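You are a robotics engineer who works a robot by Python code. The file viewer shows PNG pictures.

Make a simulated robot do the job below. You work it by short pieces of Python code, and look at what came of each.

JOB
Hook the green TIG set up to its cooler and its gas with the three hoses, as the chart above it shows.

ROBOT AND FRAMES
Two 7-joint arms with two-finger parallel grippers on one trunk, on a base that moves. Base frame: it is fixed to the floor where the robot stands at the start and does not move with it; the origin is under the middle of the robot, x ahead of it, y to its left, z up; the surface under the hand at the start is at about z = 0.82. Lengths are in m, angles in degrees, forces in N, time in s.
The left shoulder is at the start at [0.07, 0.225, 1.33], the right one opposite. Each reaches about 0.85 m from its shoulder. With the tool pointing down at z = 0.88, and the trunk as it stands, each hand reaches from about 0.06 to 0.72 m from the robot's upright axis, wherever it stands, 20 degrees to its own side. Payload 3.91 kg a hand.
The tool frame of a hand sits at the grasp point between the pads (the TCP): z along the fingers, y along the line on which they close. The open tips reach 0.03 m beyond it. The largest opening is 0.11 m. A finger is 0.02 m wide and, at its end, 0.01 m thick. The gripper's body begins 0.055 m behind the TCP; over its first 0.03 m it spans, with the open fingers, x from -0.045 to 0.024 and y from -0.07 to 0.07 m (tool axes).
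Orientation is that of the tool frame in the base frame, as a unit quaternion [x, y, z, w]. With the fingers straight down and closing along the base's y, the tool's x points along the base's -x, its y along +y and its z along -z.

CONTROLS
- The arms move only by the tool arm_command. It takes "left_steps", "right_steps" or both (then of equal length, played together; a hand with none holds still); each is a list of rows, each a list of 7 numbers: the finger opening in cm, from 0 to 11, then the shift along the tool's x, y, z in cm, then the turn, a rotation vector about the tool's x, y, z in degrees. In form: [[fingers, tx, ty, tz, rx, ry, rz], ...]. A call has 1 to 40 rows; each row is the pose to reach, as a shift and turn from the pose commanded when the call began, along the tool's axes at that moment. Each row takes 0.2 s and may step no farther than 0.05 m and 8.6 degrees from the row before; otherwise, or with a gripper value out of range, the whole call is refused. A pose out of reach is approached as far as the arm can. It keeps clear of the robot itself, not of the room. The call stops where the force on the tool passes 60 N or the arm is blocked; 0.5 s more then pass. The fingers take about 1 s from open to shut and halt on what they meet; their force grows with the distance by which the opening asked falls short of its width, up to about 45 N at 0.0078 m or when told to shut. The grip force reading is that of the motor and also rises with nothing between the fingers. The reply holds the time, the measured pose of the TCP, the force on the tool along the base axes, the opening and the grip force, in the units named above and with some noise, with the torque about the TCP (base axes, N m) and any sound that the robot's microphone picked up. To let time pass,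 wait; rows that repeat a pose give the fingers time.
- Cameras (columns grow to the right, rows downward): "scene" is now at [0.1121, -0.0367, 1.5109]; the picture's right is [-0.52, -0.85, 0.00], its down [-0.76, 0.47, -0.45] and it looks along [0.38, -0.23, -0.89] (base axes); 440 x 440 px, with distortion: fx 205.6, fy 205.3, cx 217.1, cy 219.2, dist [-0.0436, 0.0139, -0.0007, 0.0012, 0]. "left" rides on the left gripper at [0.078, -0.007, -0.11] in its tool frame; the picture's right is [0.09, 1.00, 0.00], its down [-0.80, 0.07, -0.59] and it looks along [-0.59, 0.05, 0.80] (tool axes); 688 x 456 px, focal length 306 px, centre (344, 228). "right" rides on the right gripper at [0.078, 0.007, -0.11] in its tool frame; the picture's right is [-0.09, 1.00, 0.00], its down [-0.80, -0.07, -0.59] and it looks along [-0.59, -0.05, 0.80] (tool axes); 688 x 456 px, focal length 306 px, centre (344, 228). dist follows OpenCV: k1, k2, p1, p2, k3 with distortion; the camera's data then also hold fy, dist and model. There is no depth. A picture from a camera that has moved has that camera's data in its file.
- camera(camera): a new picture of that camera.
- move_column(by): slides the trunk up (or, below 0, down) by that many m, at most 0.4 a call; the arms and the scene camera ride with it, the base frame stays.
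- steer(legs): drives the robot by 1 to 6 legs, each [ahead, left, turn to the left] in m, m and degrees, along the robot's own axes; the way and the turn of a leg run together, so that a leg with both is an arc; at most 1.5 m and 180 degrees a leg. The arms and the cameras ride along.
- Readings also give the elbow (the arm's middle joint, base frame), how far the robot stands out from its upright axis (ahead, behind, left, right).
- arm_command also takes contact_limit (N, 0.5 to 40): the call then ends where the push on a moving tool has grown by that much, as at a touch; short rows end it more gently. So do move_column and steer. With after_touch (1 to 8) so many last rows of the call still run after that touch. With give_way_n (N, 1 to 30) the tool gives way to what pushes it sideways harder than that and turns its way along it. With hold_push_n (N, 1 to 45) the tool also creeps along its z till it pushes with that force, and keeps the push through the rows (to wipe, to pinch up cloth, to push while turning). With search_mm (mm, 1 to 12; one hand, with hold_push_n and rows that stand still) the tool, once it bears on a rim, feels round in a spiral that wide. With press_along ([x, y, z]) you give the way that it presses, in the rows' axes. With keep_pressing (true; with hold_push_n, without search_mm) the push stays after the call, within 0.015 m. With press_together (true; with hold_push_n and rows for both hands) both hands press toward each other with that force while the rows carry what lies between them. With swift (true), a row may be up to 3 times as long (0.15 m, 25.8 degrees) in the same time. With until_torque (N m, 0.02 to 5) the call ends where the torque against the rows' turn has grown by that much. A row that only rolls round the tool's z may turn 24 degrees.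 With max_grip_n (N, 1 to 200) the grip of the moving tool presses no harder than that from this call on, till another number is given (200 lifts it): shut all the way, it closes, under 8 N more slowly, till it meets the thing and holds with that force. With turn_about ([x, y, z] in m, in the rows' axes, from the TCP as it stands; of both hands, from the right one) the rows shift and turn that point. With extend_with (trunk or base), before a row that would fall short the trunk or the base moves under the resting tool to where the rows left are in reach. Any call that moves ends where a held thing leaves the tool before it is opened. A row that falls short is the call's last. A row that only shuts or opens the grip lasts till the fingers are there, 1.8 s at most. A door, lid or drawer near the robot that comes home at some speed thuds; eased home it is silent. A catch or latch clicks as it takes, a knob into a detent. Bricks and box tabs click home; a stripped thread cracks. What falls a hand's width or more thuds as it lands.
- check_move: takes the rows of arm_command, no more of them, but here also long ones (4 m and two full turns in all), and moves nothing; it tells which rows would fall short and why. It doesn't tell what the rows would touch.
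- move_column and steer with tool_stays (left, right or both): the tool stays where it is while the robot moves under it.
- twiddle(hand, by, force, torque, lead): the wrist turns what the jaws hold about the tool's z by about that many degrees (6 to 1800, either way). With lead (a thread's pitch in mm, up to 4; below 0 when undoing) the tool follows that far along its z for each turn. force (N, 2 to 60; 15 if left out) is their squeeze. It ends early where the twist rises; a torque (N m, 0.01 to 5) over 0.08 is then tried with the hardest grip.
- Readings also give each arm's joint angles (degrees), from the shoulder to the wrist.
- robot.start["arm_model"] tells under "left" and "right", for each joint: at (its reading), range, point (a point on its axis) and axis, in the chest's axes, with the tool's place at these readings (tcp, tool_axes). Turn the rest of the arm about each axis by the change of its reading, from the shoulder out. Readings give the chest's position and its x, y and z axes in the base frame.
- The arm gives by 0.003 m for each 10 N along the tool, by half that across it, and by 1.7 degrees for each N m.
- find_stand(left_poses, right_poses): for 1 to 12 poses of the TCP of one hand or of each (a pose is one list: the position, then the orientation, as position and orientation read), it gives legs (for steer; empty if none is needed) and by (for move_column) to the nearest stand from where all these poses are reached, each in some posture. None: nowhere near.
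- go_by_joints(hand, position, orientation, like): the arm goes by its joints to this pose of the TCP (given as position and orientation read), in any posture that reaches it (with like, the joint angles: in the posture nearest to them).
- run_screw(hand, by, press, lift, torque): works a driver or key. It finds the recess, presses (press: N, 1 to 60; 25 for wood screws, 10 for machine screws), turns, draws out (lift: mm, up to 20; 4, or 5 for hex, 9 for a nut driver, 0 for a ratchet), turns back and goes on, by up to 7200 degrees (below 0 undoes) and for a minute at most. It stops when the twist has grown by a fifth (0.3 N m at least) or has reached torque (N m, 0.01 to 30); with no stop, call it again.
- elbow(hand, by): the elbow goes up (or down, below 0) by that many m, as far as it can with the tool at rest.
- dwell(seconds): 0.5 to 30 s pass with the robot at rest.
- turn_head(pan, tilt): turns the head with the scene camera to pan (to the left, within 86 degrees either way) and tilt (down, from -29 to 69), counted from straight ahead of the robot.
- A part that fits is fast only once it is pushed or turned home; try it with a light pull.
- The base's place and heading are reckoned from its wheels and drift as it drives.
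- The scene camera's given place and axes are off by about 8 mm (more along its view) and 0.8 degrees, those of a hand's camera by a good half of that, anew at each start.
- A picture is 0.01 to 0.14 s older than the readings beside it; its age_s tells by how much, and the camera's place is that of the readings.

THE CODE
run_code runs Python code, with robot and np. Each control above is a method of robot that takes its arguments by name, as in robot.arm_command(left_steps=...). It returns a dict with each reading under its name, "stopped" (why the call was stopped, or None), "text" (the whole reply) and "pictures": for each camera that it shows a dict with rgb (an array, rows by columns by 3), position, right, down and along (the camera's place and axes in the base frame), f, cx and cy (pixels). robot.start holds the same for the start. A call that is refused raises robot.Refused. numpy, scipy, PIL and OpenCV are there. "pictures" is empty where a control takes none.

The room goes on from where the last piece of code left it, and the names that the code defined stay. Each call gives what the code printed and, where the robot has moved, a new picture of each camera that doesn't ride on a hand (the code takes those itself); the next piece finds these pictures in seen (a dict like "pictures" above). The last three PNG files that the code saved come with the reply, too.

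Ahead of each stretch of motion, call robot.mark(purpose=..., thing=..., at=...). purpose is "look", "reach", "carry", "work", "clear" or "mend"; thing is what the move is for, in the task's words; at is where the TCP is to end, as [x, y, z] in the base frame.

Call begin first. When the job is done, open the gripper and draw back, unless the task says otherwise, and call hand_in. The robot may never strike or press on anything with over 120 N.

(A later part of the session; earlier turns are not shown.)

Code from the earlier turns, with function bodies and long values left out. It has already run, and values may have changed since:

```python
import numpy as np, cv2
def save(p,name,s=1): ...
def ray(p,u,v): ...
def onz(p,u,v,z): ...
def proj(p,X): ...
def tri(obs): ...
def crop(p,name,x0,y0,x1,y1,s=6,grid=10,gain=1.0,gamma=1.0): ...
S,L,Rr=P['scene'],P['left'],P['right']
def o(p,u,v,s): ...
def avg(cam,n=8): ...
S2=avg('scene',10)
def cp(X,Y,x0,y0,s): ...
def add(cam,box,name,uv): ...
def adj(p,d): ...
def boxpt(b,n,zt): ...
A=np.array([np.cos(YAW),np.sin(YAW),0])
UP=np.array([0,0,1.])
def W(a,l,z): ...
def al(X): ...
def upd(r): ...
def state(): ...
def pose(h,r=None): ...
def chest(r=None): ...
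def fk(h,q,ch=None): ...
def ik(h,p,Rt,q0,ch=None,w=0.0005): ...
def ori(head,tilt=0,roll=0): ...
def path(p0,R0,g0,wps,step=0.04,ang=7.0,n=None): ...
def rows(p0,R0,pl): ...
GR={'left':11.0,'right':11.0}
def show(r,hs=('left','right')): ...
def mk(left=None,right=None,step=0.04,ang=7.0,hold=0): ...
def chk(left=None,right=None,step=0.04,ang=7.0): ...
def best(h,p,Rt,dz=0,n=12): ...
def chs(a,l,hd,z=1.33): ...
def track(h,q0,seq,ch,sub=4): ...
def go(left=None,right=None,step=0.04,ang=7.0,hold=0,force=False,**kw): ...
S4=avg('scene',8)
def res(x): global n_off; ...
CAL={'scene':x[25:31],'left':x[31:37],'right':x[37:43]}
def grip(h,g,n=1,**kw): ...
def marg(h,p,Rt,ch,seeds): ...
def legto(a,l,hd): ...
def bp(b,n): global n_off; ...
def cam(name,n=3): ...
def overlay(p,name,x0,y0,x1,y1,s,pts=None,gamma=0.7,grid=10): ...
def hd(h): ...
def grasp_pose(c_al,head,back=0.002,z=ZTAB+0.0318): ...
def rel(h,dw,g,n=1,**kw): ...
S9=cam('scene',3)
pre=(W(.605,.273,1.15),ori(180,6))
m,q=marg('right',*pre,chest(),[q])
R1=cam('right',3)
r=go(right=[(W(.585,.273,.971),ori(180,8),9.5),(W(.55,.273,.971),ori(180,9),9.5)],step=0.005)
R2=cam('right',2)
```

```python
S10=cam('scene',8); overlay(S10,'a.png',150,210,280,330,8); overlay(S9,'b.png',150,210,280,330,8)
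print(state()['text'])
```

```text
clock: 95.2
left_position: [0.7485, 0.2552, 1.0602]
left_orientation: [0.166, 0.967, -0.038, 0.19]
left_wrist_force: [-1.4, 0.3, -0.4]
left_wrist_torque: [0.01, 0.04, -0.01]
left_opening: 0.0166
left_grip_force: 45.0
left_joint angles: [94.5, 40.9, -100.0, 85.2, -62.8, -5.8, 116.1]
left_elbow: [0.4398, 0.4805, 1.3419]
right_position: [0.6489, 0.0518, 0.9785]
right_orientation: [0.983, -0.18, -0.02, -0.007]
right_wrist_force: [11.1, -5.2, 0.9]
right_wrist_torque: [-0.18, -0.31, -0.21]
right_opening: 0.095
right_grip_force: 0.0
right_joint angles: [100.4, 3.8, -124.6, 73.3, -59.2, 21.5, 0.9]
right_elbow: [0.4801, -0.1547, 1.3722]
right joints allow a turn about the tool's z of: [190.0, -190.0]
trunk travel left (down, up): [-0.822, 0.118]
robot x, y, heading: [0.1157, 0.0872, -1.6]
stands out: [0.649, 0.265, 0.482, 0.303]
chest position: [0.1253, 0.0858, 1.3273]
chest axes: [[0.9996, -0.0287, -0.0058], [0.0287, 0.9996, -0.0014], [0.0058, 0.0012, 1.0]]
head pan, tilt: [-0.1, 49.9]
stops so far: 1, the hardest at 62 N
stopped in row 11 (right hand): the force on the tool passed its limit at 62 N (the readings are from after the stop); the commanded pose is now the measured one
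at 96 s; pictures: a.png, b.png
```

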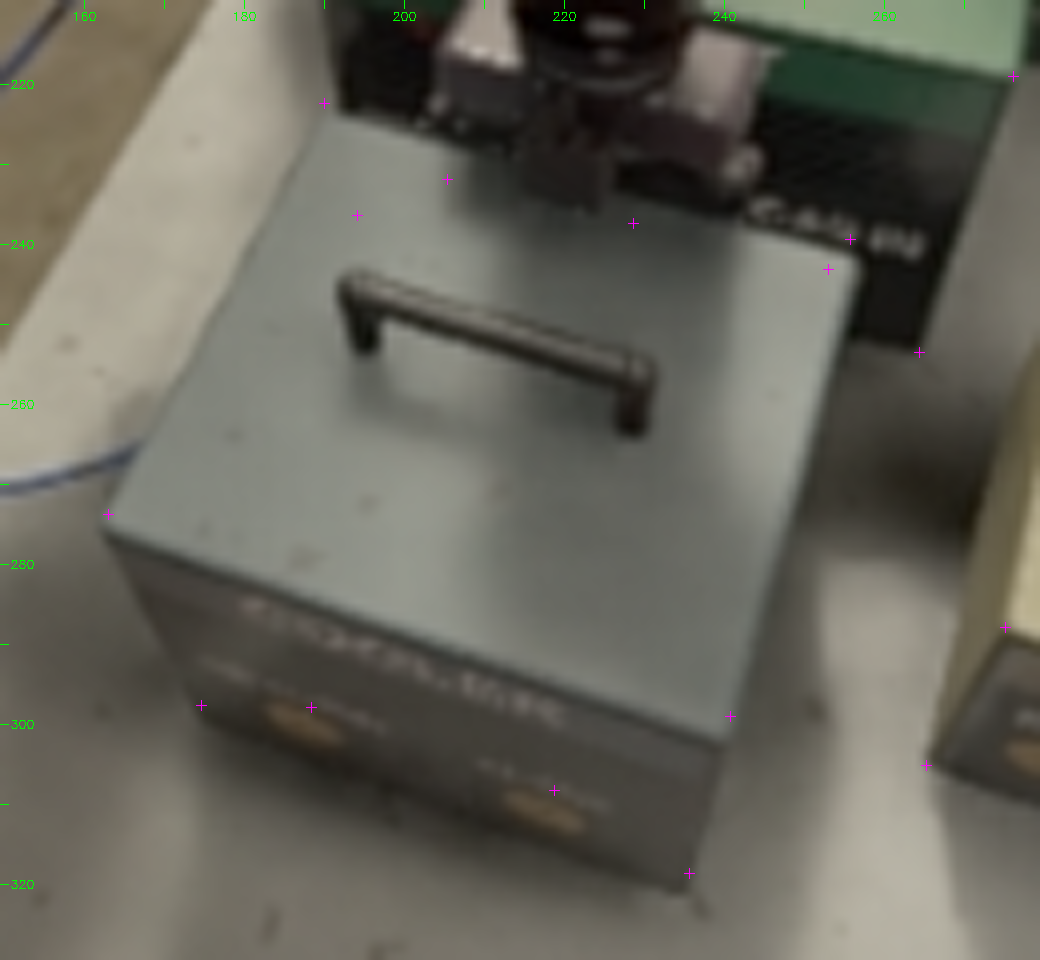

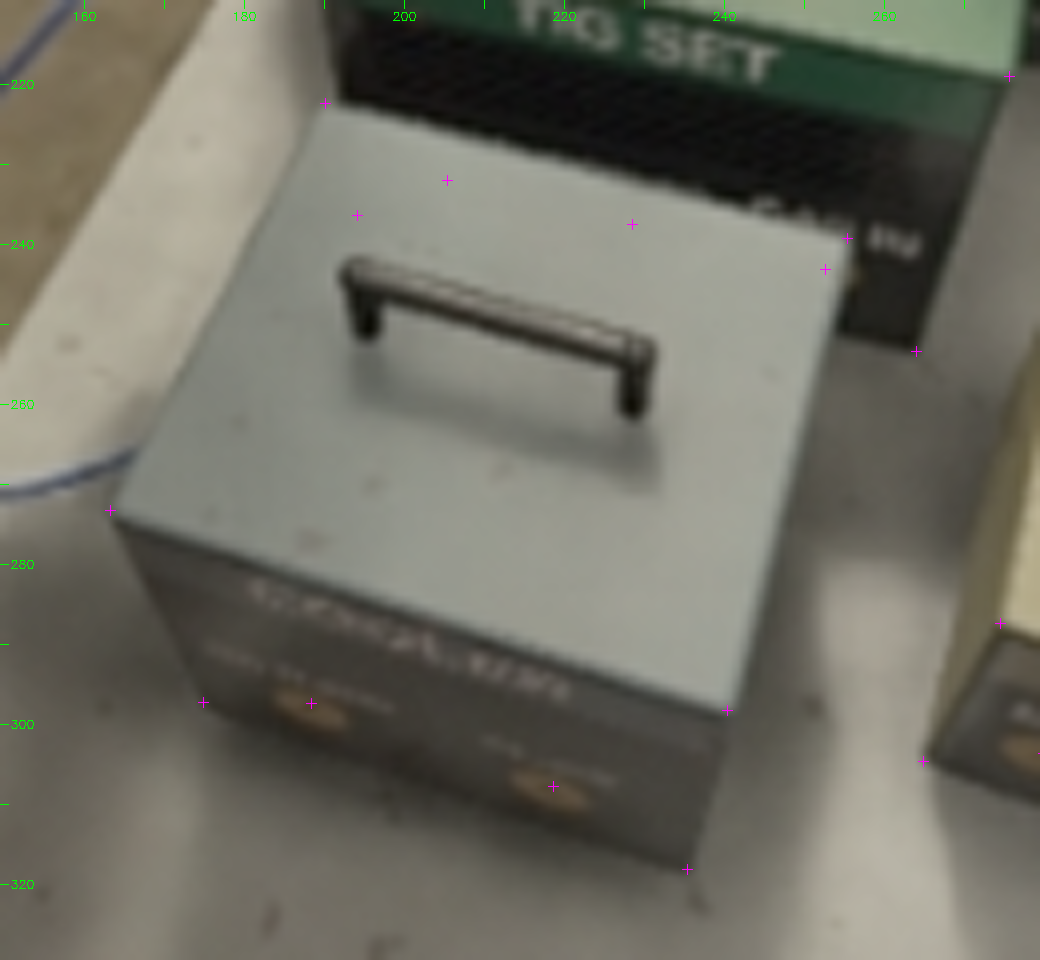

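```python
r=go(right=[(W(.592-.016+.006,.2706,.977),ori(180,14),9.5)],step=0.005,ang=3,hold=2)
```

```text
t 97.9 stopped: None
right al [0.5954 0.2666 0.9794] x [ 0.976 -0.012 -0.217] z [-0.217  0.006 -0.976] F(al) [32.8 -0.4 -1.4] T [-0.04 -0.94 -0.08] open 0.095 grip 0.0 
   q [98.5, 1.9, -125.3, 64.8, -61.8, 34.1, -5.4] elbow [0.5029 0.0275 1.3628]
TEXT: ["right joints allow a turn about the tool's z of: [190.0, -180.0]", 'stops so far: 1, the hardest at 62 N']
at 98 s; pictures: scene
```

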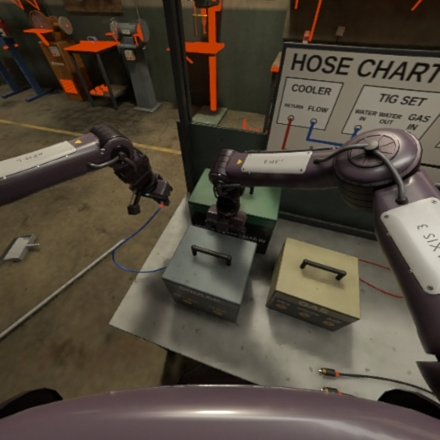

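```python
r=rel('right',-0.010*A+0.003*UP,9.5,n=3)
```

```text
t 99.1 stopped: None
right al [0.5976 0.2665 0.9819] x [ 0.981 -0.014 -0.195] z [-0.195  0.009 -0.981] F(al) [50.3  0.  -1. ] T [ 0.02 -1.33  0.15] open 0.095 grip 0.1 
   q [99.5, 3.3, -124.1, 68.1, -61.8, 31.4, -3.9] elbow [0.5079 0.0191 1.3687]
TEXT: ["right joints allow a turn about the tool's z of: [190.0, -190.0]", 'stops so far: 1, the hardest at 62 N']
at 99 s; pictures: scene
```

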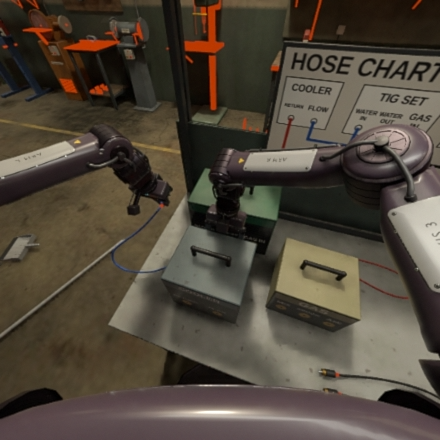

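```python
r=rel('right',-0.002*A+0.007*UP,9.5,n=3)
```

```text
t 100.0 stopped: None
right al [0.5972 0.2668 0.9892] x [ 0.981 -0.014 -0.192] z [-0.191  0.01  -0.981] F(al) [53.2  1.2 -1.8] T [ 0.03 -1.52  0.15] open 0.0951 grip 0.1 
   q [100.5, 4.0, -123.5, 69.5, -62.4, 31.1, -3.5] elbow [0.5057 0.0178 1.3714]
TEXT: ["right joints allow a turn about the tool's z of: [190.0, -190.0]", 'stops so far: 1, the hardest at 62 N']
at 100 s; pictures: scene
```

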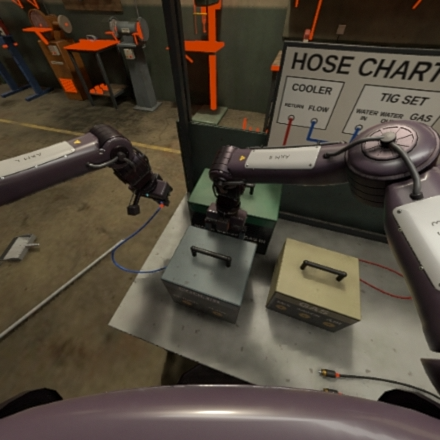

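```python
S11=cam('scene',8); overlay(S11,'a.png',150,210,280,330,8)
R3=cam('right',2); overlay(R3,'b.png',0,0,688,300,1.7,grid=20,pts=[])
print(state()['chest position'],state()['chest axes'],state()['robot x, y, heading'])
```

```text
[0.1401, 0.0805, 1.3268] [[0.9994, -0.03, -0.0151], [0.03, 0.9995, 0.0019], [0.0151, -0.0024, 0.9999]] [0.1219, 0.0829, -1.7]
at 100 s; pictures: a.png, b.png
```

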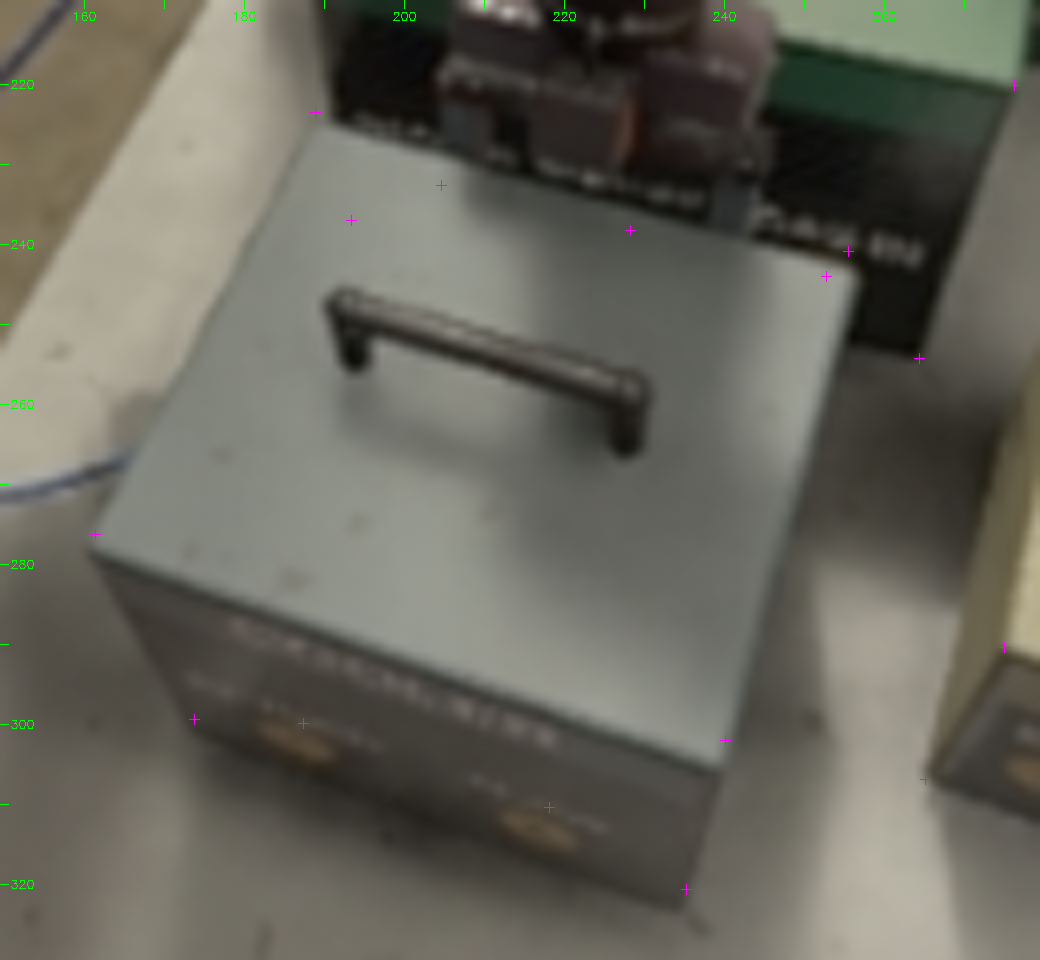

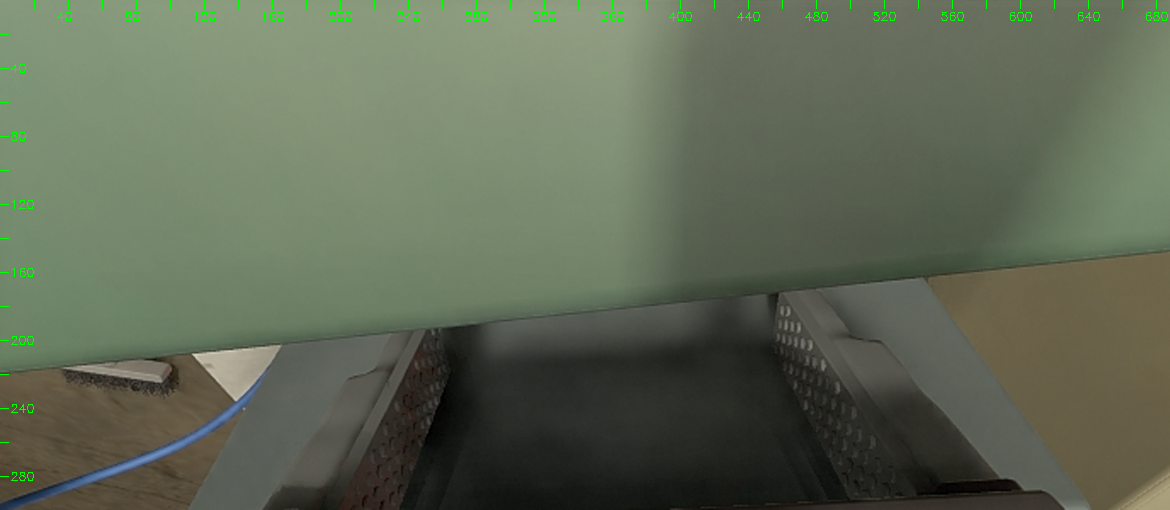

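```python
robot.mark(purpose="mend",thing="cooler too heavy to slide with one hand: free the left hand",at=list(W(.62,.465,.853)))
r=rel('right',0.034*A-0.008*UP,9.5,n=6)
```

```text
t 101.5 stopped: None
right al [0.5996 0.2715 0.9756] x [ 0.964  0.    -0.267] z [-0.267 -0.001 -0.964] F(al) [-0.4  0.1  0. ] T [-0.03 -0.02 -0.01] open 0.095 grip 0.1 
   q [96.7, -1.8, -128.4, 56.5, -62.5, 41.0, -10.1] elbow [0.4952 0.0443 1.3493]
TEXT: ["right joints allow a turn about the tool's z of: [200.0, -180.0]", 'stops so far: 1, the hardest at 62 N']
at 102 s; pictures: scene
```

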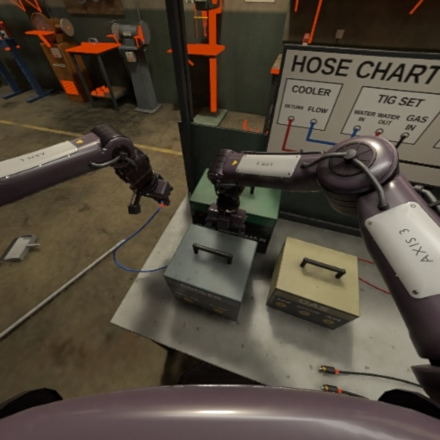

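```python
S12=cam('scene',6); overlay(S12,'a.png',150,210,280,330,8)
for h,q0,seq in [('left',state()['left_joint angles'],[(W(.615,.465,.853),ori(0,22)),(W(.58,.45,1.08),ori(0,5)),(W(.603,.357,1.08),ori(0,-6)),(W(.603,.357,.972),ori(0,-6)),(W(.42,.357,.972),ori(0,-8))]),('right',state()['right_joint angles'],[(W(.605,.19,.975),ori(180,11)),(W(.42,.19,.975),ori(180,12))])]:
    for z in track(h,q0,seq,chest(),3): print(h,z)
```

```text
left (np.float64(0.0), 38, [73, 29, -109, 67, -39, -11, 109])
left (np.float64(0.0), 15, [110, 26, -119, 82, -69, 17, 127])
left (np.float64(0.0), 16, [112, 1, -131, 65, -67, 41, 133])
left (np.float64(0.0), 18, [97, 0, -128, 56, -65, 30, 130])
left (np.float64(0.0), 20, [103, 25, -125, 108, -63, 10, 151])
right (np.float64(0.0), 21, [99, 15, -125, 75, -62, 28, -11])
right (np.float64(0.0), 24, [100, 20, -119, 112, -59, 11, 18])
at 102 s; pictures: a.png
```

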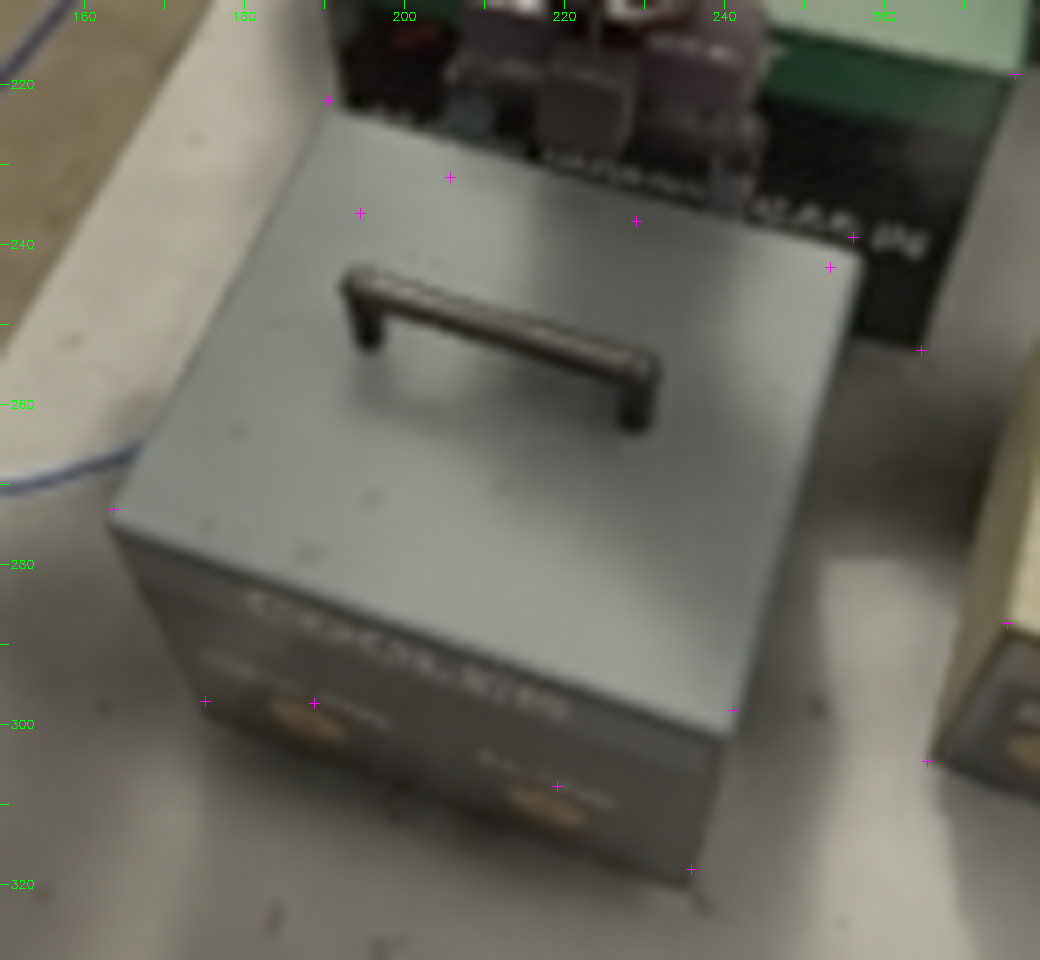

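```python
r=go(left=[(W(.617,.475,.95),ori(0,22),0),(W(.615,.465,.8535),ori(0,22),0)],right=[(W(.604,.24,.972),ori(180,11),6),(W(.603,.192,.962),ori(180,8),1.5)],step=0.025)
r=grip('left',3.2)
robot.mark(purpose="reach",thing="back of the cooler, left end",at=list(W(.602,.357,.963)))
r=go(left=[(W(.595,.475,.93),ori(0,18),3.2),(W(.59,.465,1.04),ori(0,5),2.5),(W(.598,.41,1.075),ori(0,-3),1.5),(W(.602,.357,1.065),ori(0,-5),1.5)],step=0.035)
L11=cam('left',2); overlay(L11,'a.png',0,0,688,300,1.7,grid=20)
S13=cam('scene',3); overlay(S13,'b.png',90,170,290,340,5,pts=[])
```

```text
t 105.5 stopped: None
left al [0.6173 0.4654 0.8514] x [-0.926  0.003 -0.377] z [ 0.377 -0.002 -0.926] F(al) [-0.2 -0.1 -0.2] T [ 0.03 -0.01  0.  ] open 0.0166 grip 45.0 
   q [72.7, 29.4, -107.3, 67.8, -39.2, -12.3, 107.9] elbow [0.2842 0.5602 1.2401]
right al [0.6054 0.1916 0.9629] x [ 0.99   0.002 -0.143] z [-0.143 -0.005 -0.99 ] F(al) [-0.1  0.2  0. ] T [ 0.    0.   -0.01] open 0.0152 grip 0.0 
   q [99.7, 14.6, -126.9, 78.2, -59.0, 23.7, -7.2] elbow [ 0.5167 -0.0398  1.367 ]
TEXT: ["left joints allow a turn about the tool's z of: [310.0, -190.0]", "right joints allow a turn about the tool's z of: [190.0, -180.0]", 'stops so far: 1, the hardest at 62 N']
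t 106.0 stopped: None
left al [0.6164 0.4618 0.8525] x [-0.927  0.003 -0.375] z [ 0.375 -0.002 -0.927] F(al) [ 0.2  0.2 -0.2] T [ 0.02 -0.02  0.02] open 0.0323 grip 0.2 
   q [72.7, 29.2, -107.3, 67.6, -39.4, -12.2, 107.9] elbow [0.2823 0.558  1.2432]
TEXT: ["left joints allow a turn about the tool's z of: [310.0, -190.0]", 'stops so far: 1, the hardest at 62 N']
t 109.8 stopped: None
left al [0.6013 0.3586 1.0661] x [-0.996  0.001  0.09 ] z [-0.09   0.006 -0.996] F(al) [ 0.2  1.5 -0.7] T [ 0.02 -0.    0.01] open 0.0154 grip 0.1 
   q [106.4, 5.8, -120.6, 65.3, -74.7, 29.5, 129.4] elbow [0.3507 0.46   1.4019]
TEXT: ["left joints allow a turn about the tool's z of: [320.0, -50.0]", 'stops so far: 1, the hardest at 62 N']
at 110 s; pictures: scene, a.png, b.png
```

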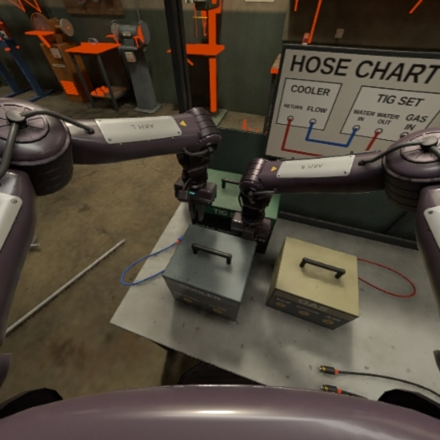

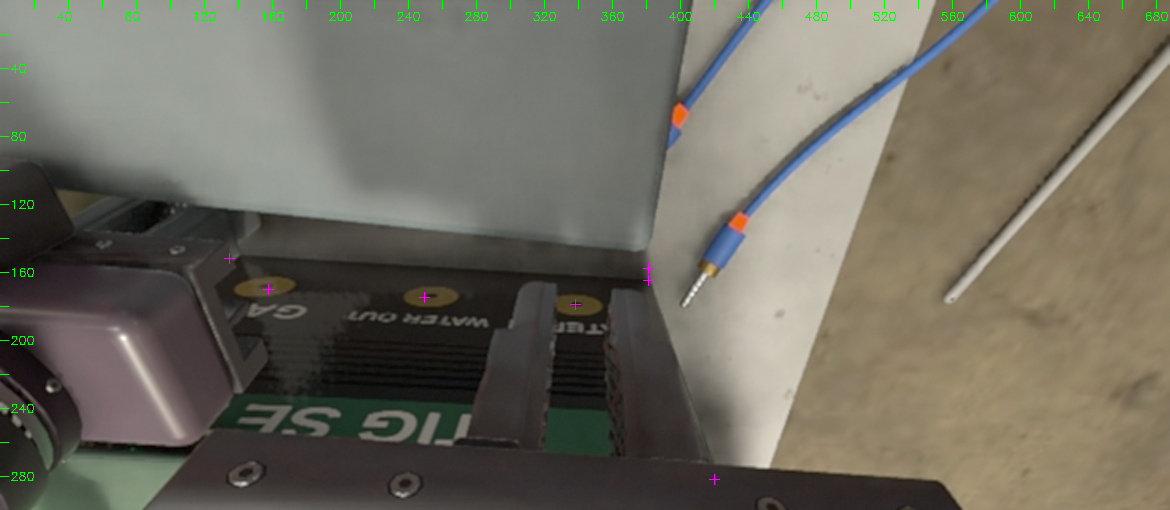

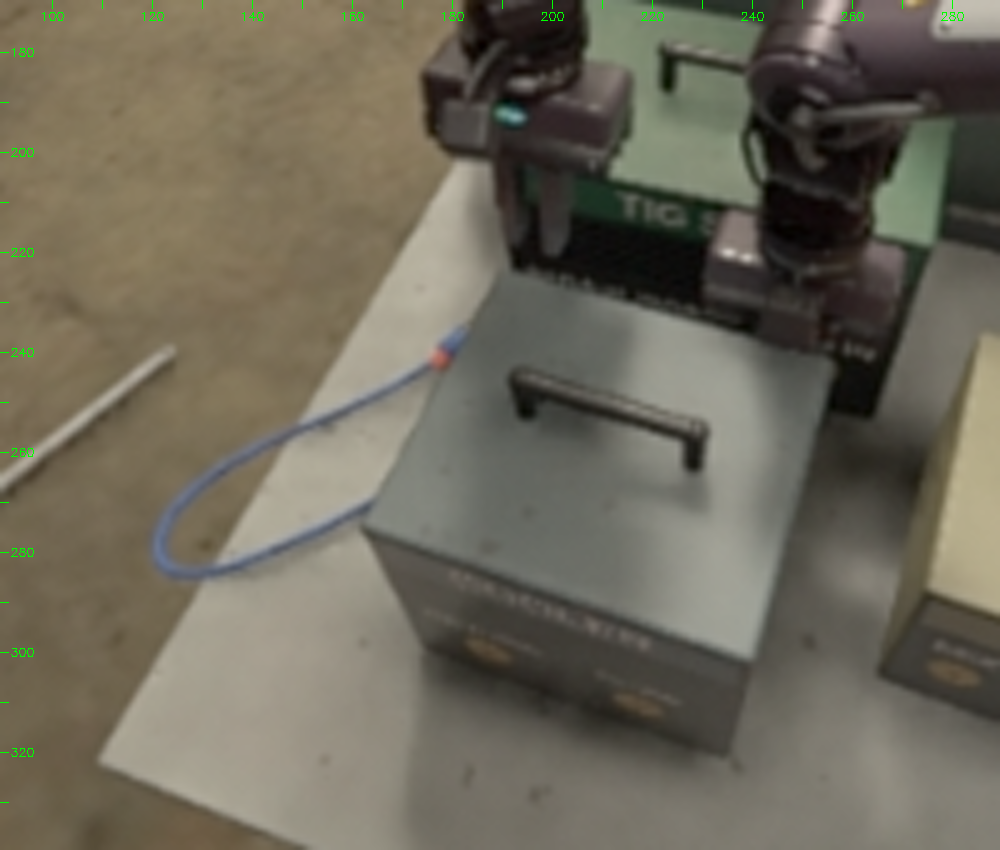

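```python
print([al(onz(L11,*cp(X,Y,0,0,1.7),1.013)) for X,Y in [(270,215),(450,232),(645,250)]])
print([al(onz(L11,*cp(X,Y,0,0,1.7),0.821)) for X,Y in [(300,256),(480,268),(640,277)]])
print([al(onz(L11,*cp(X,Y,0,0,1.7),0.875)) for X,Y in [(265,287),(431,297),(577,305)]])
r=go(left=[(W(.602,.355,1.025),ori(0,-5),1.5)],step=0.025)
r=go(left=[(W(.601,.355,.964),ori(0,-5),1.5)],step=0.005,contact_limit=6)
```

```text
[array([0.5824, 0.2578, 1.013 ]), array([0.5828, 0.3148, 1.013 ]), array([0.5831, 0.3792, 1.013 ])]
[array([0.6642, 0.1665, 0.821 ]), array([0.6619, 0.2927, 0.821 ]), array([0.6586, 0.4083, 0.821 ])]
[array([0.6666, 0.1688, 0.875 ]), array([0.6644, 0.2707, 0.875 ]), array([0.6618, 0.3627, 0.875 ])]
t 111.1 stopped: None
left al [0.6046 0.3556 1.0257] x [-0.996 -0.001  0.085] z [-0.085  0.001 -0.996] F(al) [-0.5  0.   0. ] T [-0.01 -0.    0.  ] open 0.0154 grip 0.1 
   q [101.6, 4.7, -121.2, 62.7, -71.7, 26.8, 129.6] elbow [0.3577 0.4548 1.3788]
TEXT: ["left joints allow a turn about the tool's z of: [320.0, -50.0]", 'stops so far: 1, the hardest at 62 N']
t 114.5 stopped: None
left al [0.5998 0.3527 0.9631] x [-0.996 -0.001  0.085] z [-0.085 -0.001 -0.996] F(al) [ 1.5 -0.3  1.3] T [0.11 0.07 0.01] open 0.0154 grip 0.0 
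   q [95.2, 3.2, -124.1, 59.9, -66.2, 24.0, 130.5] elbow [0.365  0.4519 1.3402]
TEXT: ["left joints allow a turn about the tool's z of: [320.0, -50.0]", 'stops so far: 1, the hardest at 62 N']
at 115 s; pictures: scene
```

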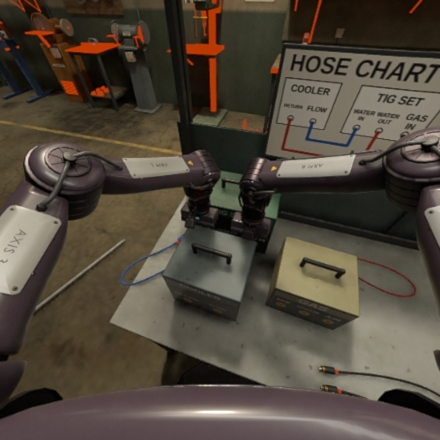

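```python
robot.mark(purpose="work",thing="cooler: slide it toward me with both hands, off the TIG set's sockets",at=list(W(.445,.355,.965)))
r=go(left=[(W(.585,.353,.963),ori(0,-7),1.5),(W(.5375,.353,.963),ori(0,-9),1.5)],right=[(W(.586,.1916,.962),ori(180,9),1.5),(W(.5375,.1916,.961),ori(180,10),1.5)],step=0.005,contact_limit=40)
```

```text
t 118.0 stopped: None
left al [0.5552 0.3516 0.9628] x [-0.993  0.002  0.115] z [-0.115 -0.004 -0.993] F(al) [28.5  2.3 -0.9] T [-0.   -0.81 -0.04] open 0.0154 grip 0.2 
   q [98.7, 12.2, -122.3, 78.7, -65.2, 18.5, 138.3] elbow [0.3433 0.4913 1.3597]
right al [0.555  0.1918 0.9625] x [ 0.992 -0.003 -0.127] z [-0.127  0.008 -0.992] F(al) [28.9 -0.4  2.7] T [-0.06 -0.75  0.11] open 0.0152 grip 0.0 
   q [101.9, 18.8, -124.2, 94.1, -58.1, 15.5, 3.1] elbow [ 0.5181 -0.0612  1.3776]
TEXT: ["left joints allow a turn about the tool's z of: [320.0, -40.0]", "right joints allow a turn about the tool's z of: [180.0, -180.0]", 'stops so far: 1, the hardest at 62 N']
at 118 s; pictures: scene
```

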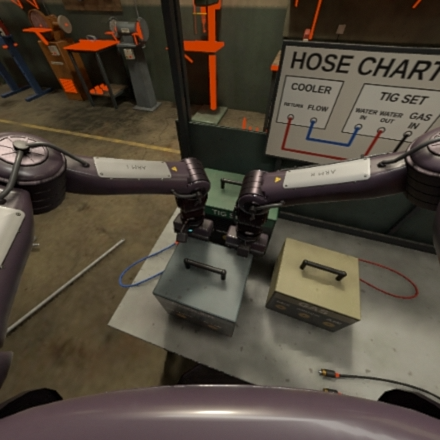

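```python
def rel2(dl,dr,n,**kw):
    a={}
    for h,dw in (('left',dl),('right',dr)):
        p,Rq=pose(h); pts=dw if isinstance(dw,list) else [dw*(i+1)/n for i in range(n)]
        a[h+'_steps']=[[GR[h]]+list(np.round(Rq.inv().apply(x)*100,3))+[0,0,0] for x in pts]
    t=robot.check_move(**a)['text']; print(t)
    if 'fall short' in t: raise RuntimeError
    r=upd(robot.arm_command(**a,**kw)); show(r); return r
n=25; pts=[-A*0.121*(i+1)/n-UP*(0.002*max(0,(i+1-20)/5)) for i in range(n)]
r=rel2(pts,pts,n,contact_limit=14)
```

```text
every row is in reach
t 119.6 stopped: stopped in row 6 (right hand): the force on the tool changed by as much as was asked; the commanded pose now lies on the row's line, as far along as the tool got
left al [0.5332 0.353  0.9704] x [-0.995 -0.001  0.098] z [-0.098 -0.007 -0.995] F(al) [3.2 0.2 0.4] T [-0.    0.15 -0.02] open 0.0154 grip 0.0 
   q [98.8, 14.6, -121.2, 82.6, -65.4, 16.2, 139.4] elbow [0.337  0.4981 1.3608]
right al [0.5336 0.1928 0.966 ] x [ 0.994  0.001 -0.11 ] z [-0.11   0.013 -0.994] F(al) [4.2 0.8 0.6] T [-0.02 -0.06 -0.02] open 0.0152 grip 0.1 
   q [101.6, 19.2, -123.5, 96.4, -58.2, 13.6, 4.6] elbow [ 0.5177 -0.0598  1.3718]
TEXT: ["left joints allow a turn about the tool's z of: [320.0, -40.0]", "right joints allow a turn about the tool's z of: [180.0, -190.0]", 'stops so far: 1, the hardest at 62 N', "stopped in row 6 (right hand): the force on the tool changed by as much as was asked; the commanded pose now lies on the row's line, as far along as the tool got"]
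at 120 s; pictures: scene
```

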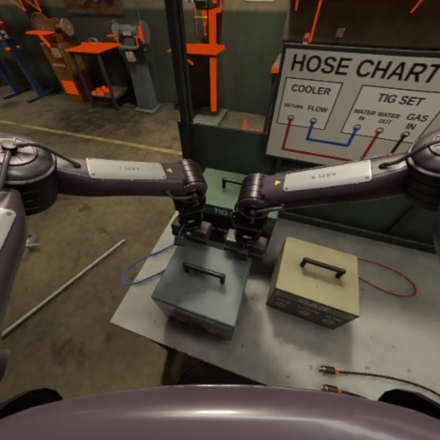

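```python
S14=cam('scene',6); overlay(S14,'a.png',100,200,300,370,5.5,pts=[])
L12=cam('left',2); overlay(L12,'b.png',0,0,688,300,1.7,grid=20,pts=[])
R4=cam('right',2); overlay(R4,'c.png',0,0,688,300,1.7,grid=20,pts=[])
```

```text
at 120 s; pictures: a.png, b.png, c.png
```

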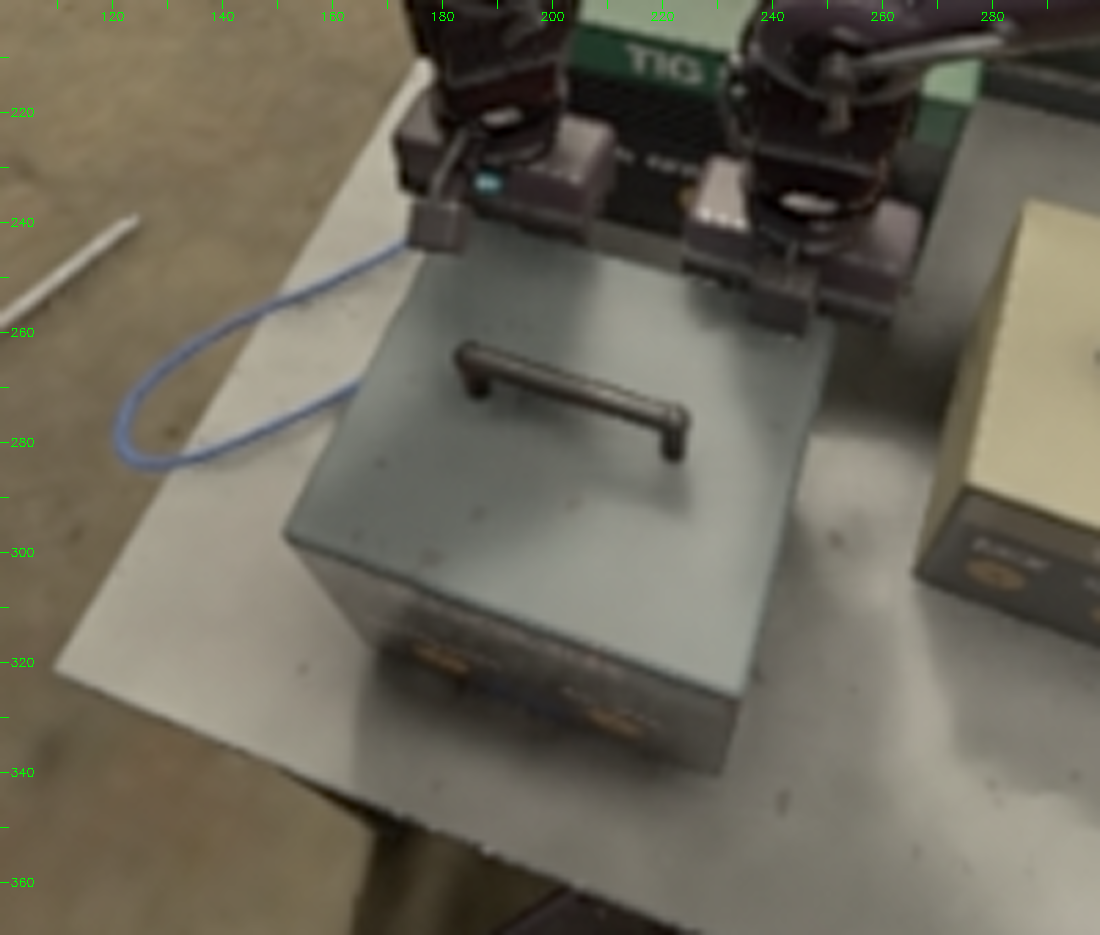

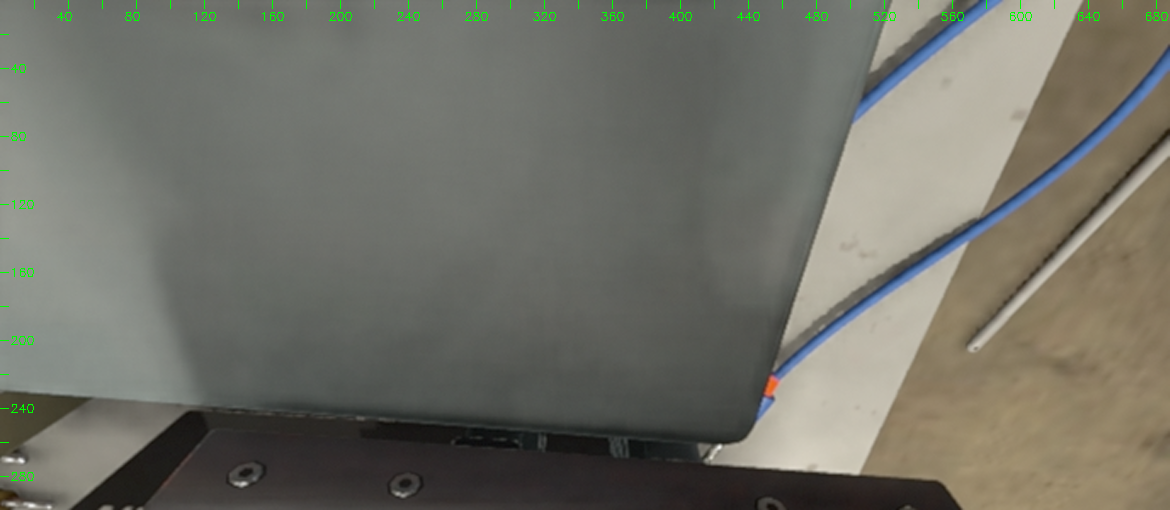

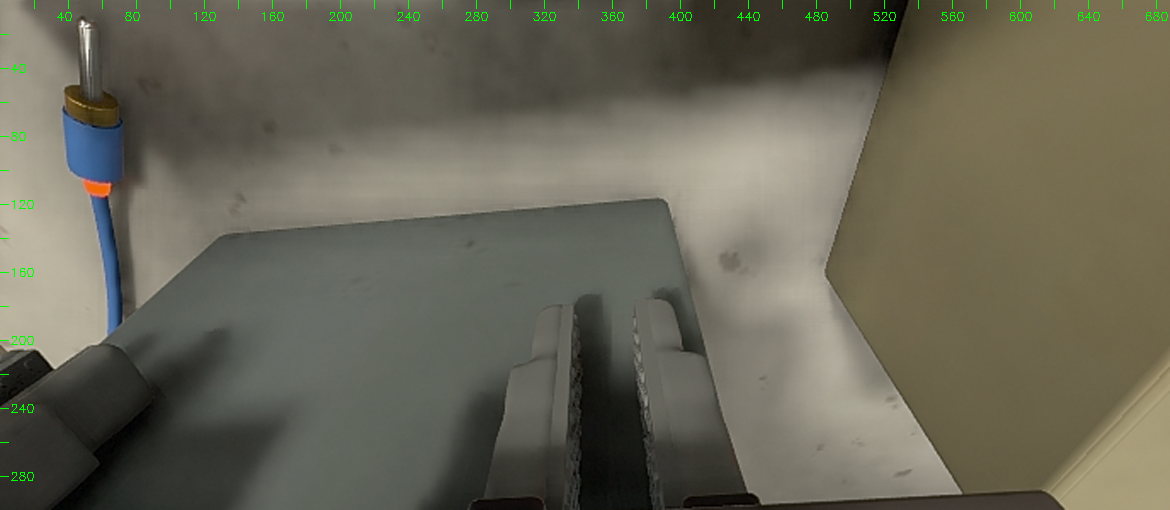

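```python
r=go(left=[(W(.541,.353,.965),ori(0,-13),1.5),(W(.541,.353,.937),ori(0,-15),1.5)],right=[(W(.538,.192,.961),ori(180,10),1.5)],step=0.015,ang=4)
r=go(left=[(W(.419,.353,.937),ori(0,-15),1.5)],right=[(W(.4165,.192,.959),ori(180,10),1.5)],step=0.0042,contact_limit=40)
```

```text
t 121.7 stopped: None
left al [0.5404 0.3534 0.9356] x [-0.965  0.002  0.263] z [-0.263 -0.002 -0.965] F(al) [ 0.6 -0.6  0.3] T [0.02 0.02 0.02] open 0.0154 grip 0.1 
   q [92.6, 3.9, -125.8, 63.3, -70.3, 27.9, 130.6] elbow [0.3635 0.4515 1.3296]
right al [0.5371 0.1925 0.9589] x [ 0.983 -0.003 -0.185] z [-0.185 -0.004 -0.983] F(al) [-0.5  0.2  0.5] T [0.01 0.05 0.  ] open 0.0152 grip 0.2 
   q [99.9, 17.6, -123.9, 91.2, -58.9, 19.1, 1.5] elbow [ 0.5195 -0.0533  1.3645]
TEXT: ["left joints allow a turn about the tool's z of: [320.0, -50.0]", "right joints allow a turn about the tool's z of: [180.0, -180.0]", 'stops so far: 1, the hardest at 62 N']
t 124.1 stopped: stopped in row 9 (right hand): the force on the tool changed by as much as was asked; the commanded pose now lies on the row's line, as far along as the tool got
left al [0.5304 0.3502 0.9416] x [-0.98   0.003  0.199] z [-0.199 -0.005 -0.98 ] F(al) [ 4.1 -0.4  0.2] T [ 0.01 -0.06 -0.04] open 0.0154 grip 0.2 
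   q [93.3, 9.4, -122.9, 72.8, -67.6, 20.5, 135.1] elbow [0.3521 0.4796 1.3394]
right al [0.5273 0.1924 0.9636] x [ 0.989 -0.006 -0.148] z [-0.148  0.001 -0.989] F(al) [ 2.5 -0.4 -1.4] T [-0.02 -0.09 -0.04] open 0.0152 grip 0.0 
   q [99.7, 18.6, -123.1, 95.0, -58.8, 14.8, 4.1] elbow [ 0.516  -0.0599  1.3702]
TEXT: ["left joints allow a turn about the tool's z of: [320.0, -40.0]", "right joints allow a turn about the tool's z of: [180.0, -190.0]", 'stops so far: 1, the hardest at 62 N', "stopped in row 9 (right hand): the force on the tool changed by as much as was asked; the commanded pose now lies on the row's line, as far along as the tool got"]
at 124 s; pictures: scene
```

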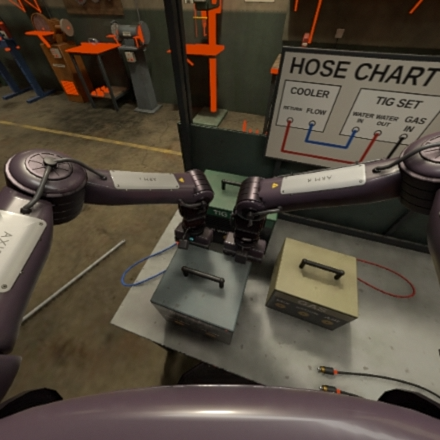

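```python
r=go(left=[(W(.539,.352,.935),ori(0,-18),1.5),(W(.538,.352,.912),ori(0,-21),1.5)],right=[(W(.532,.192,.958),ori(180,11),1.5)],step=0.015,ang=4)
pl,Rl=pose('left'); pr,Rr_=pose('right')
r=go(left=[(pl-0.075*A+0.003*UP,Rl,1.5)],right=[(pr-0.072*A+0.003*UP,Rr_,1.5)],step=0.004,hold=2)
```

```text
t 126.2 stopped: None
left al [0.5376 0.3532 0.9103] x [-0.93   0.005  0.369] z [-0.369 -0.    -0.93 ] F(al) [ 0.9 -0.6  0.3] T [-0.02  0.02  0.04] open 0.0154 grip 0.0 
   q [86.2, -4.4, -131.8, 47.7, -73.9, 36.7, 122.9] elbow [0.3737 0.4127 1.3013]
right al [0.5317 0.1919 0.9575] x [ 0.981  0.001 -0.195] z [-0.195 -0.006 -0.981] F(al) [ 0.2  0.7 -0.6] T [ 0.   -0.01  0.01] open 0.0152 grip 0.1 
   q [98.5, 17.8, -123.6, 91.2, -58.9, 18.5, 1.3] elbow [ 0.5197 -0.0545  1.366 ]
TEXT: ["left joints allow a turn about the tool's z of: [310.0, -50.0]", "right joints allow a turn about the tool's z of: [180.0, -180.0]", 'stops so far: 1, the hardest at 62 N']
t 130.8 stopped: None
left al [0.4779 0.3521 0.9169] x [-0.945 -0.003  0.328] z [-0.328 -0.006 -0.945] F(al) [29.9  0.1  0.9] T [-0.01 -0.73  0.03] open 0.0154 grip 0.0 
   q [90.5, 12.6, -123.1, 79.1, -69.9, 20.5, 137.4] elbow [0.3473 0.4919 1.3249]
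right al [0.4747 0.1901 0.9628] x [ 0.986  0.    -0.168] z [-0.168  0.001 -0.986] F(al) [25.2 -0.3  0.3] T [ 0.03 -0.66  0.2 ] open 0.0152 grip 0.1 
   q [98.4, 19.8, -120.0, 105.3, -59.9, 9.3, 12.0] elbow [ 0.5203 -0.0628  1.3671]
TEXT: ["left joints allow a turn about the tool's z of: [320.0, -40.0]", "right joints allow a turn about the tool's z of: [170.0, -200.0]", 'stops so far: 1, the hardest at 62 N']
at 131 s; pictures: scene
```

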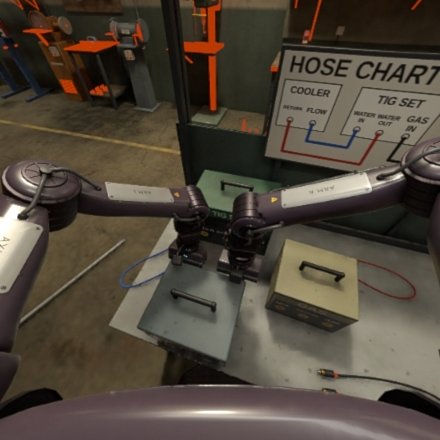

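```python
n=9; pts=[-A*0.033*(i+1)/n for i in range(n)]; pts=pts+[pts[-1]]*2
r=rel2(pts,pts,len(pts))
S15=cam('scene',4); overlay(S15,'a.png',100,200,300,390,5,pts=[])
```

```text
every row is in reach
t 133.1 stopped: None
left al [0.4443 0.3523 0.9192] x [-0.943 -0.002  0.333] z [-0.333 -0.005 -0.943] F(al) [25.2  0.9  0.2] T [-0.02 -0.65 -0.03] open 0.0154 grip 0.1 
   q [91.0, 17.2, -122.6, 88.0, -69.1, 16.9, 141.2] elbow [0.3372 0.5154 1.3252]
right al [0.4401 0.19   0.9619] x [ 0.986 -0.    -0.166] z [-0.166 -0.001 -0.986] F(al) [23.   0.6  0.5] T [ 0.   -0.62  0.15] open 0.0152 grip 0.1 
   q [98.4, 18.5, -120.0, 110.3, -59.0, 6.8, 17.5] elbow [ 0.5171 -0.0585  1.367 ]
TEXT: ["left joints allow a turn about the tool's z of: [320.0, -30.0]", "right joints allow a turn about the tool's z of: [160.0, -200.0]", 'stops so far: 1, the hardest at 62 N']
at 133 s; pictures: scene, a.png
```

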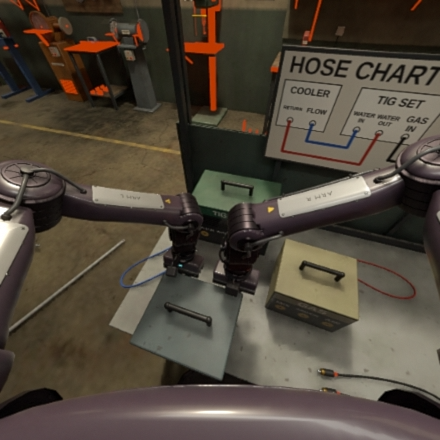

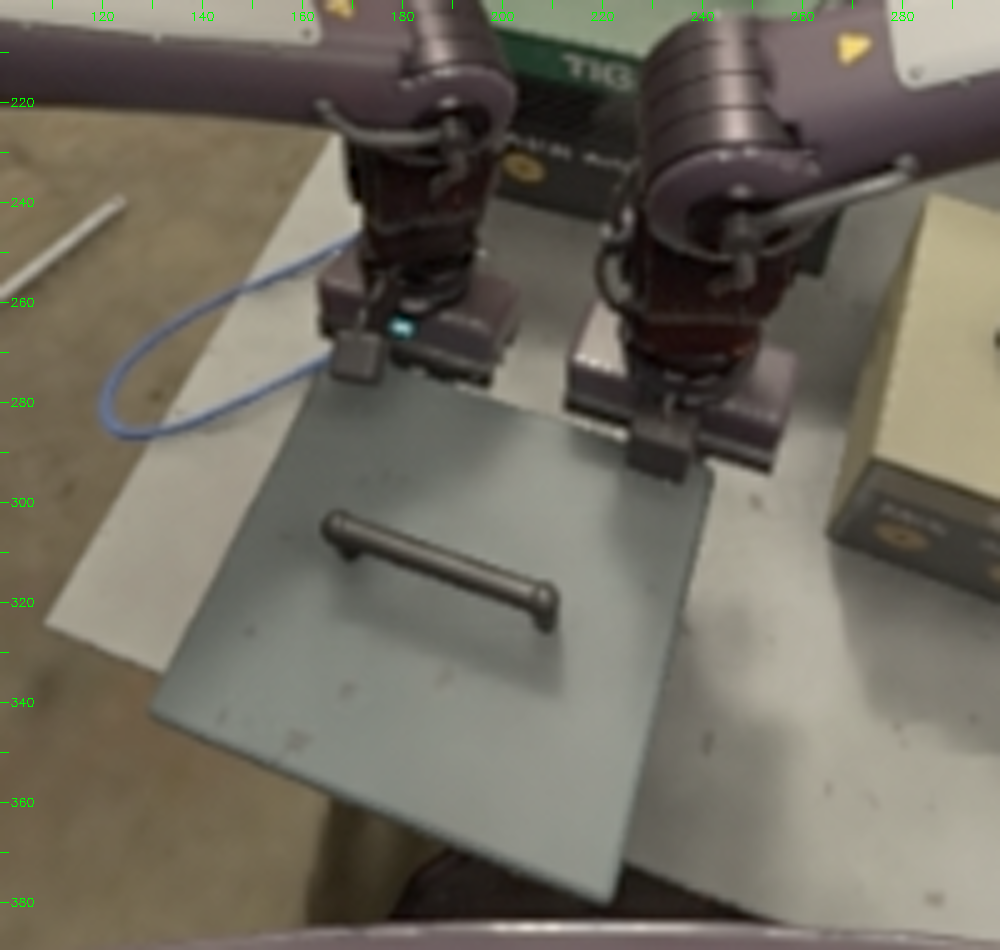

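```python
cS,cS2,cS4=[adj(p_,CAL['scene']) for p_ in (S,S2,S4)]
X,e=tri([o(cS,286,210,2.5),o(cS2,435,580,2.5),(cS4,248.5,137)]); print('chart BL',al(X),e)
X=onz(L11,*cp(722,246,0,0,1.7),.83); t_=onz(L11,*cp(685,303,0,0,1.7),.83); d=al(t_-X); print(al(X),np.degrees(np.arctan2(d[1],d[0])))
bh=float(np.degrees(np.arctan2(d[1],d[0])))
gp,Rg=grasp_pose(al(X),bh); pre=gp-0.06*Rg.apply([0,0,1]); print(al(pre))
robot.mark(purpose="clear",thing="cooler",at=list(W(.48,.355,.925)))
r=rel2(A*0.03,A*0.03,4)
robot.mark(purpose="reach",thing="blue hose plug",at=list(gp))
wl=[(W(.52,.40,.945),ori(bh*.3,-8),2.5),(W(.56,.455,.95),ori(bh*.7,8),3.6),(pre,Rg,3.8)]
wr=[(W(.49,.18,1.07),ori(175,10),2),(W(.60,.03,1.13),ori(130,15),3),(W(.735,-.10,1.06),ori(90,22),3.6)]
chk(left=wl,right=wr)
r=go(left=wl,right=wr,step=0.035)
L13=cam('left',3); overlay(L13,'a.png',170,0,520,280,3.2,pts=[],grid=10)
R5=cam('right',3); overlay(R5,'b.png',100,0,600,290,2.3,grid=20)
```

```text
chart BL [0.7705 0.1724 1.1874] [0.0061, 0.0023, 0.0055]
[0.6286 0.46   0.83  ] -21.80471068648205
[0.5972 0.4726 0.9084]
every row is in reach
t 134.4 stopped: None
left al [0.4576 0.3527 0.9155] x [-0.928  0.001  0.372] z [-0.372 -0.002 -0.928] F(al) [ 0.4 -0.1  0.4] T [-0.03  0.03  0.  ] open 0.0154 grip 0.1 
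   q [89.5, 11.9, -123.7, 78.2, -71.5, 22.3, 136.3] elbow [0.3497 0.4878 1.3186]
right al [0.4555 0.192  0.9611] x [ 0.979  0.001 -0.201] z [-0.201 -0.003 -0.979] F(al) [-0.1 -0.1  0.5] T [ 0.01 -0.02 -0.02] open 0.0152 grip 0.0 
   q [97.7, 19.0, -120.8, 104.8, -58.6, 11.3, 12.2] elbow [ 0.5226 -0.0602  1.3639]
TEXT: ["left joints allow a turn about the tool's z of: [320.0, -40.0]", "right joints allow a turn about the tool's z of: [170.0, -200.0]", 'stops so far: 1, the hardest at 62 N']
18 rows; every row is in reach
t 139.1 stopped: None
left al [0.5996 0.4719 0.9049] x [-0.861  0.343 -0.377] z [ 0.351 -0.137 -0.926] F(al) [-0.  -1.1 -0.6] T [-0.02  0.02 -0.02] open 0.0383 grip 0.1 
   q [88.9, 34.1, -125.3, 78.4, -32.4, 2.8, 98.2] elbow [0.2772 0.5834 1.3177]
right al [ 0.7332 -0.0996  1.0603] x [ 0.005 -0.929 -0.37 ] z [ 0.002  0.37  -0.929] F(al) [0.4 1.1 0.5] T [-0.01 -0.04  0.  ] open 0.0351 grip 0.0 
   q [109.5, 61.5, -124.5, 73.6, -63.3, 32.0, 34.0] elbow [ 0.4496 -0.267   1.3734]
TEXT: ["left joints allow a turn about the tool's z of: [280.0, -200.0]", "right joints allow a turn about the tool's z of: [150.0, -210.0]", 'stops so far: 1, the hardest at 62 N']
at 139 s; pictures: scene, a.png, b.png
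```

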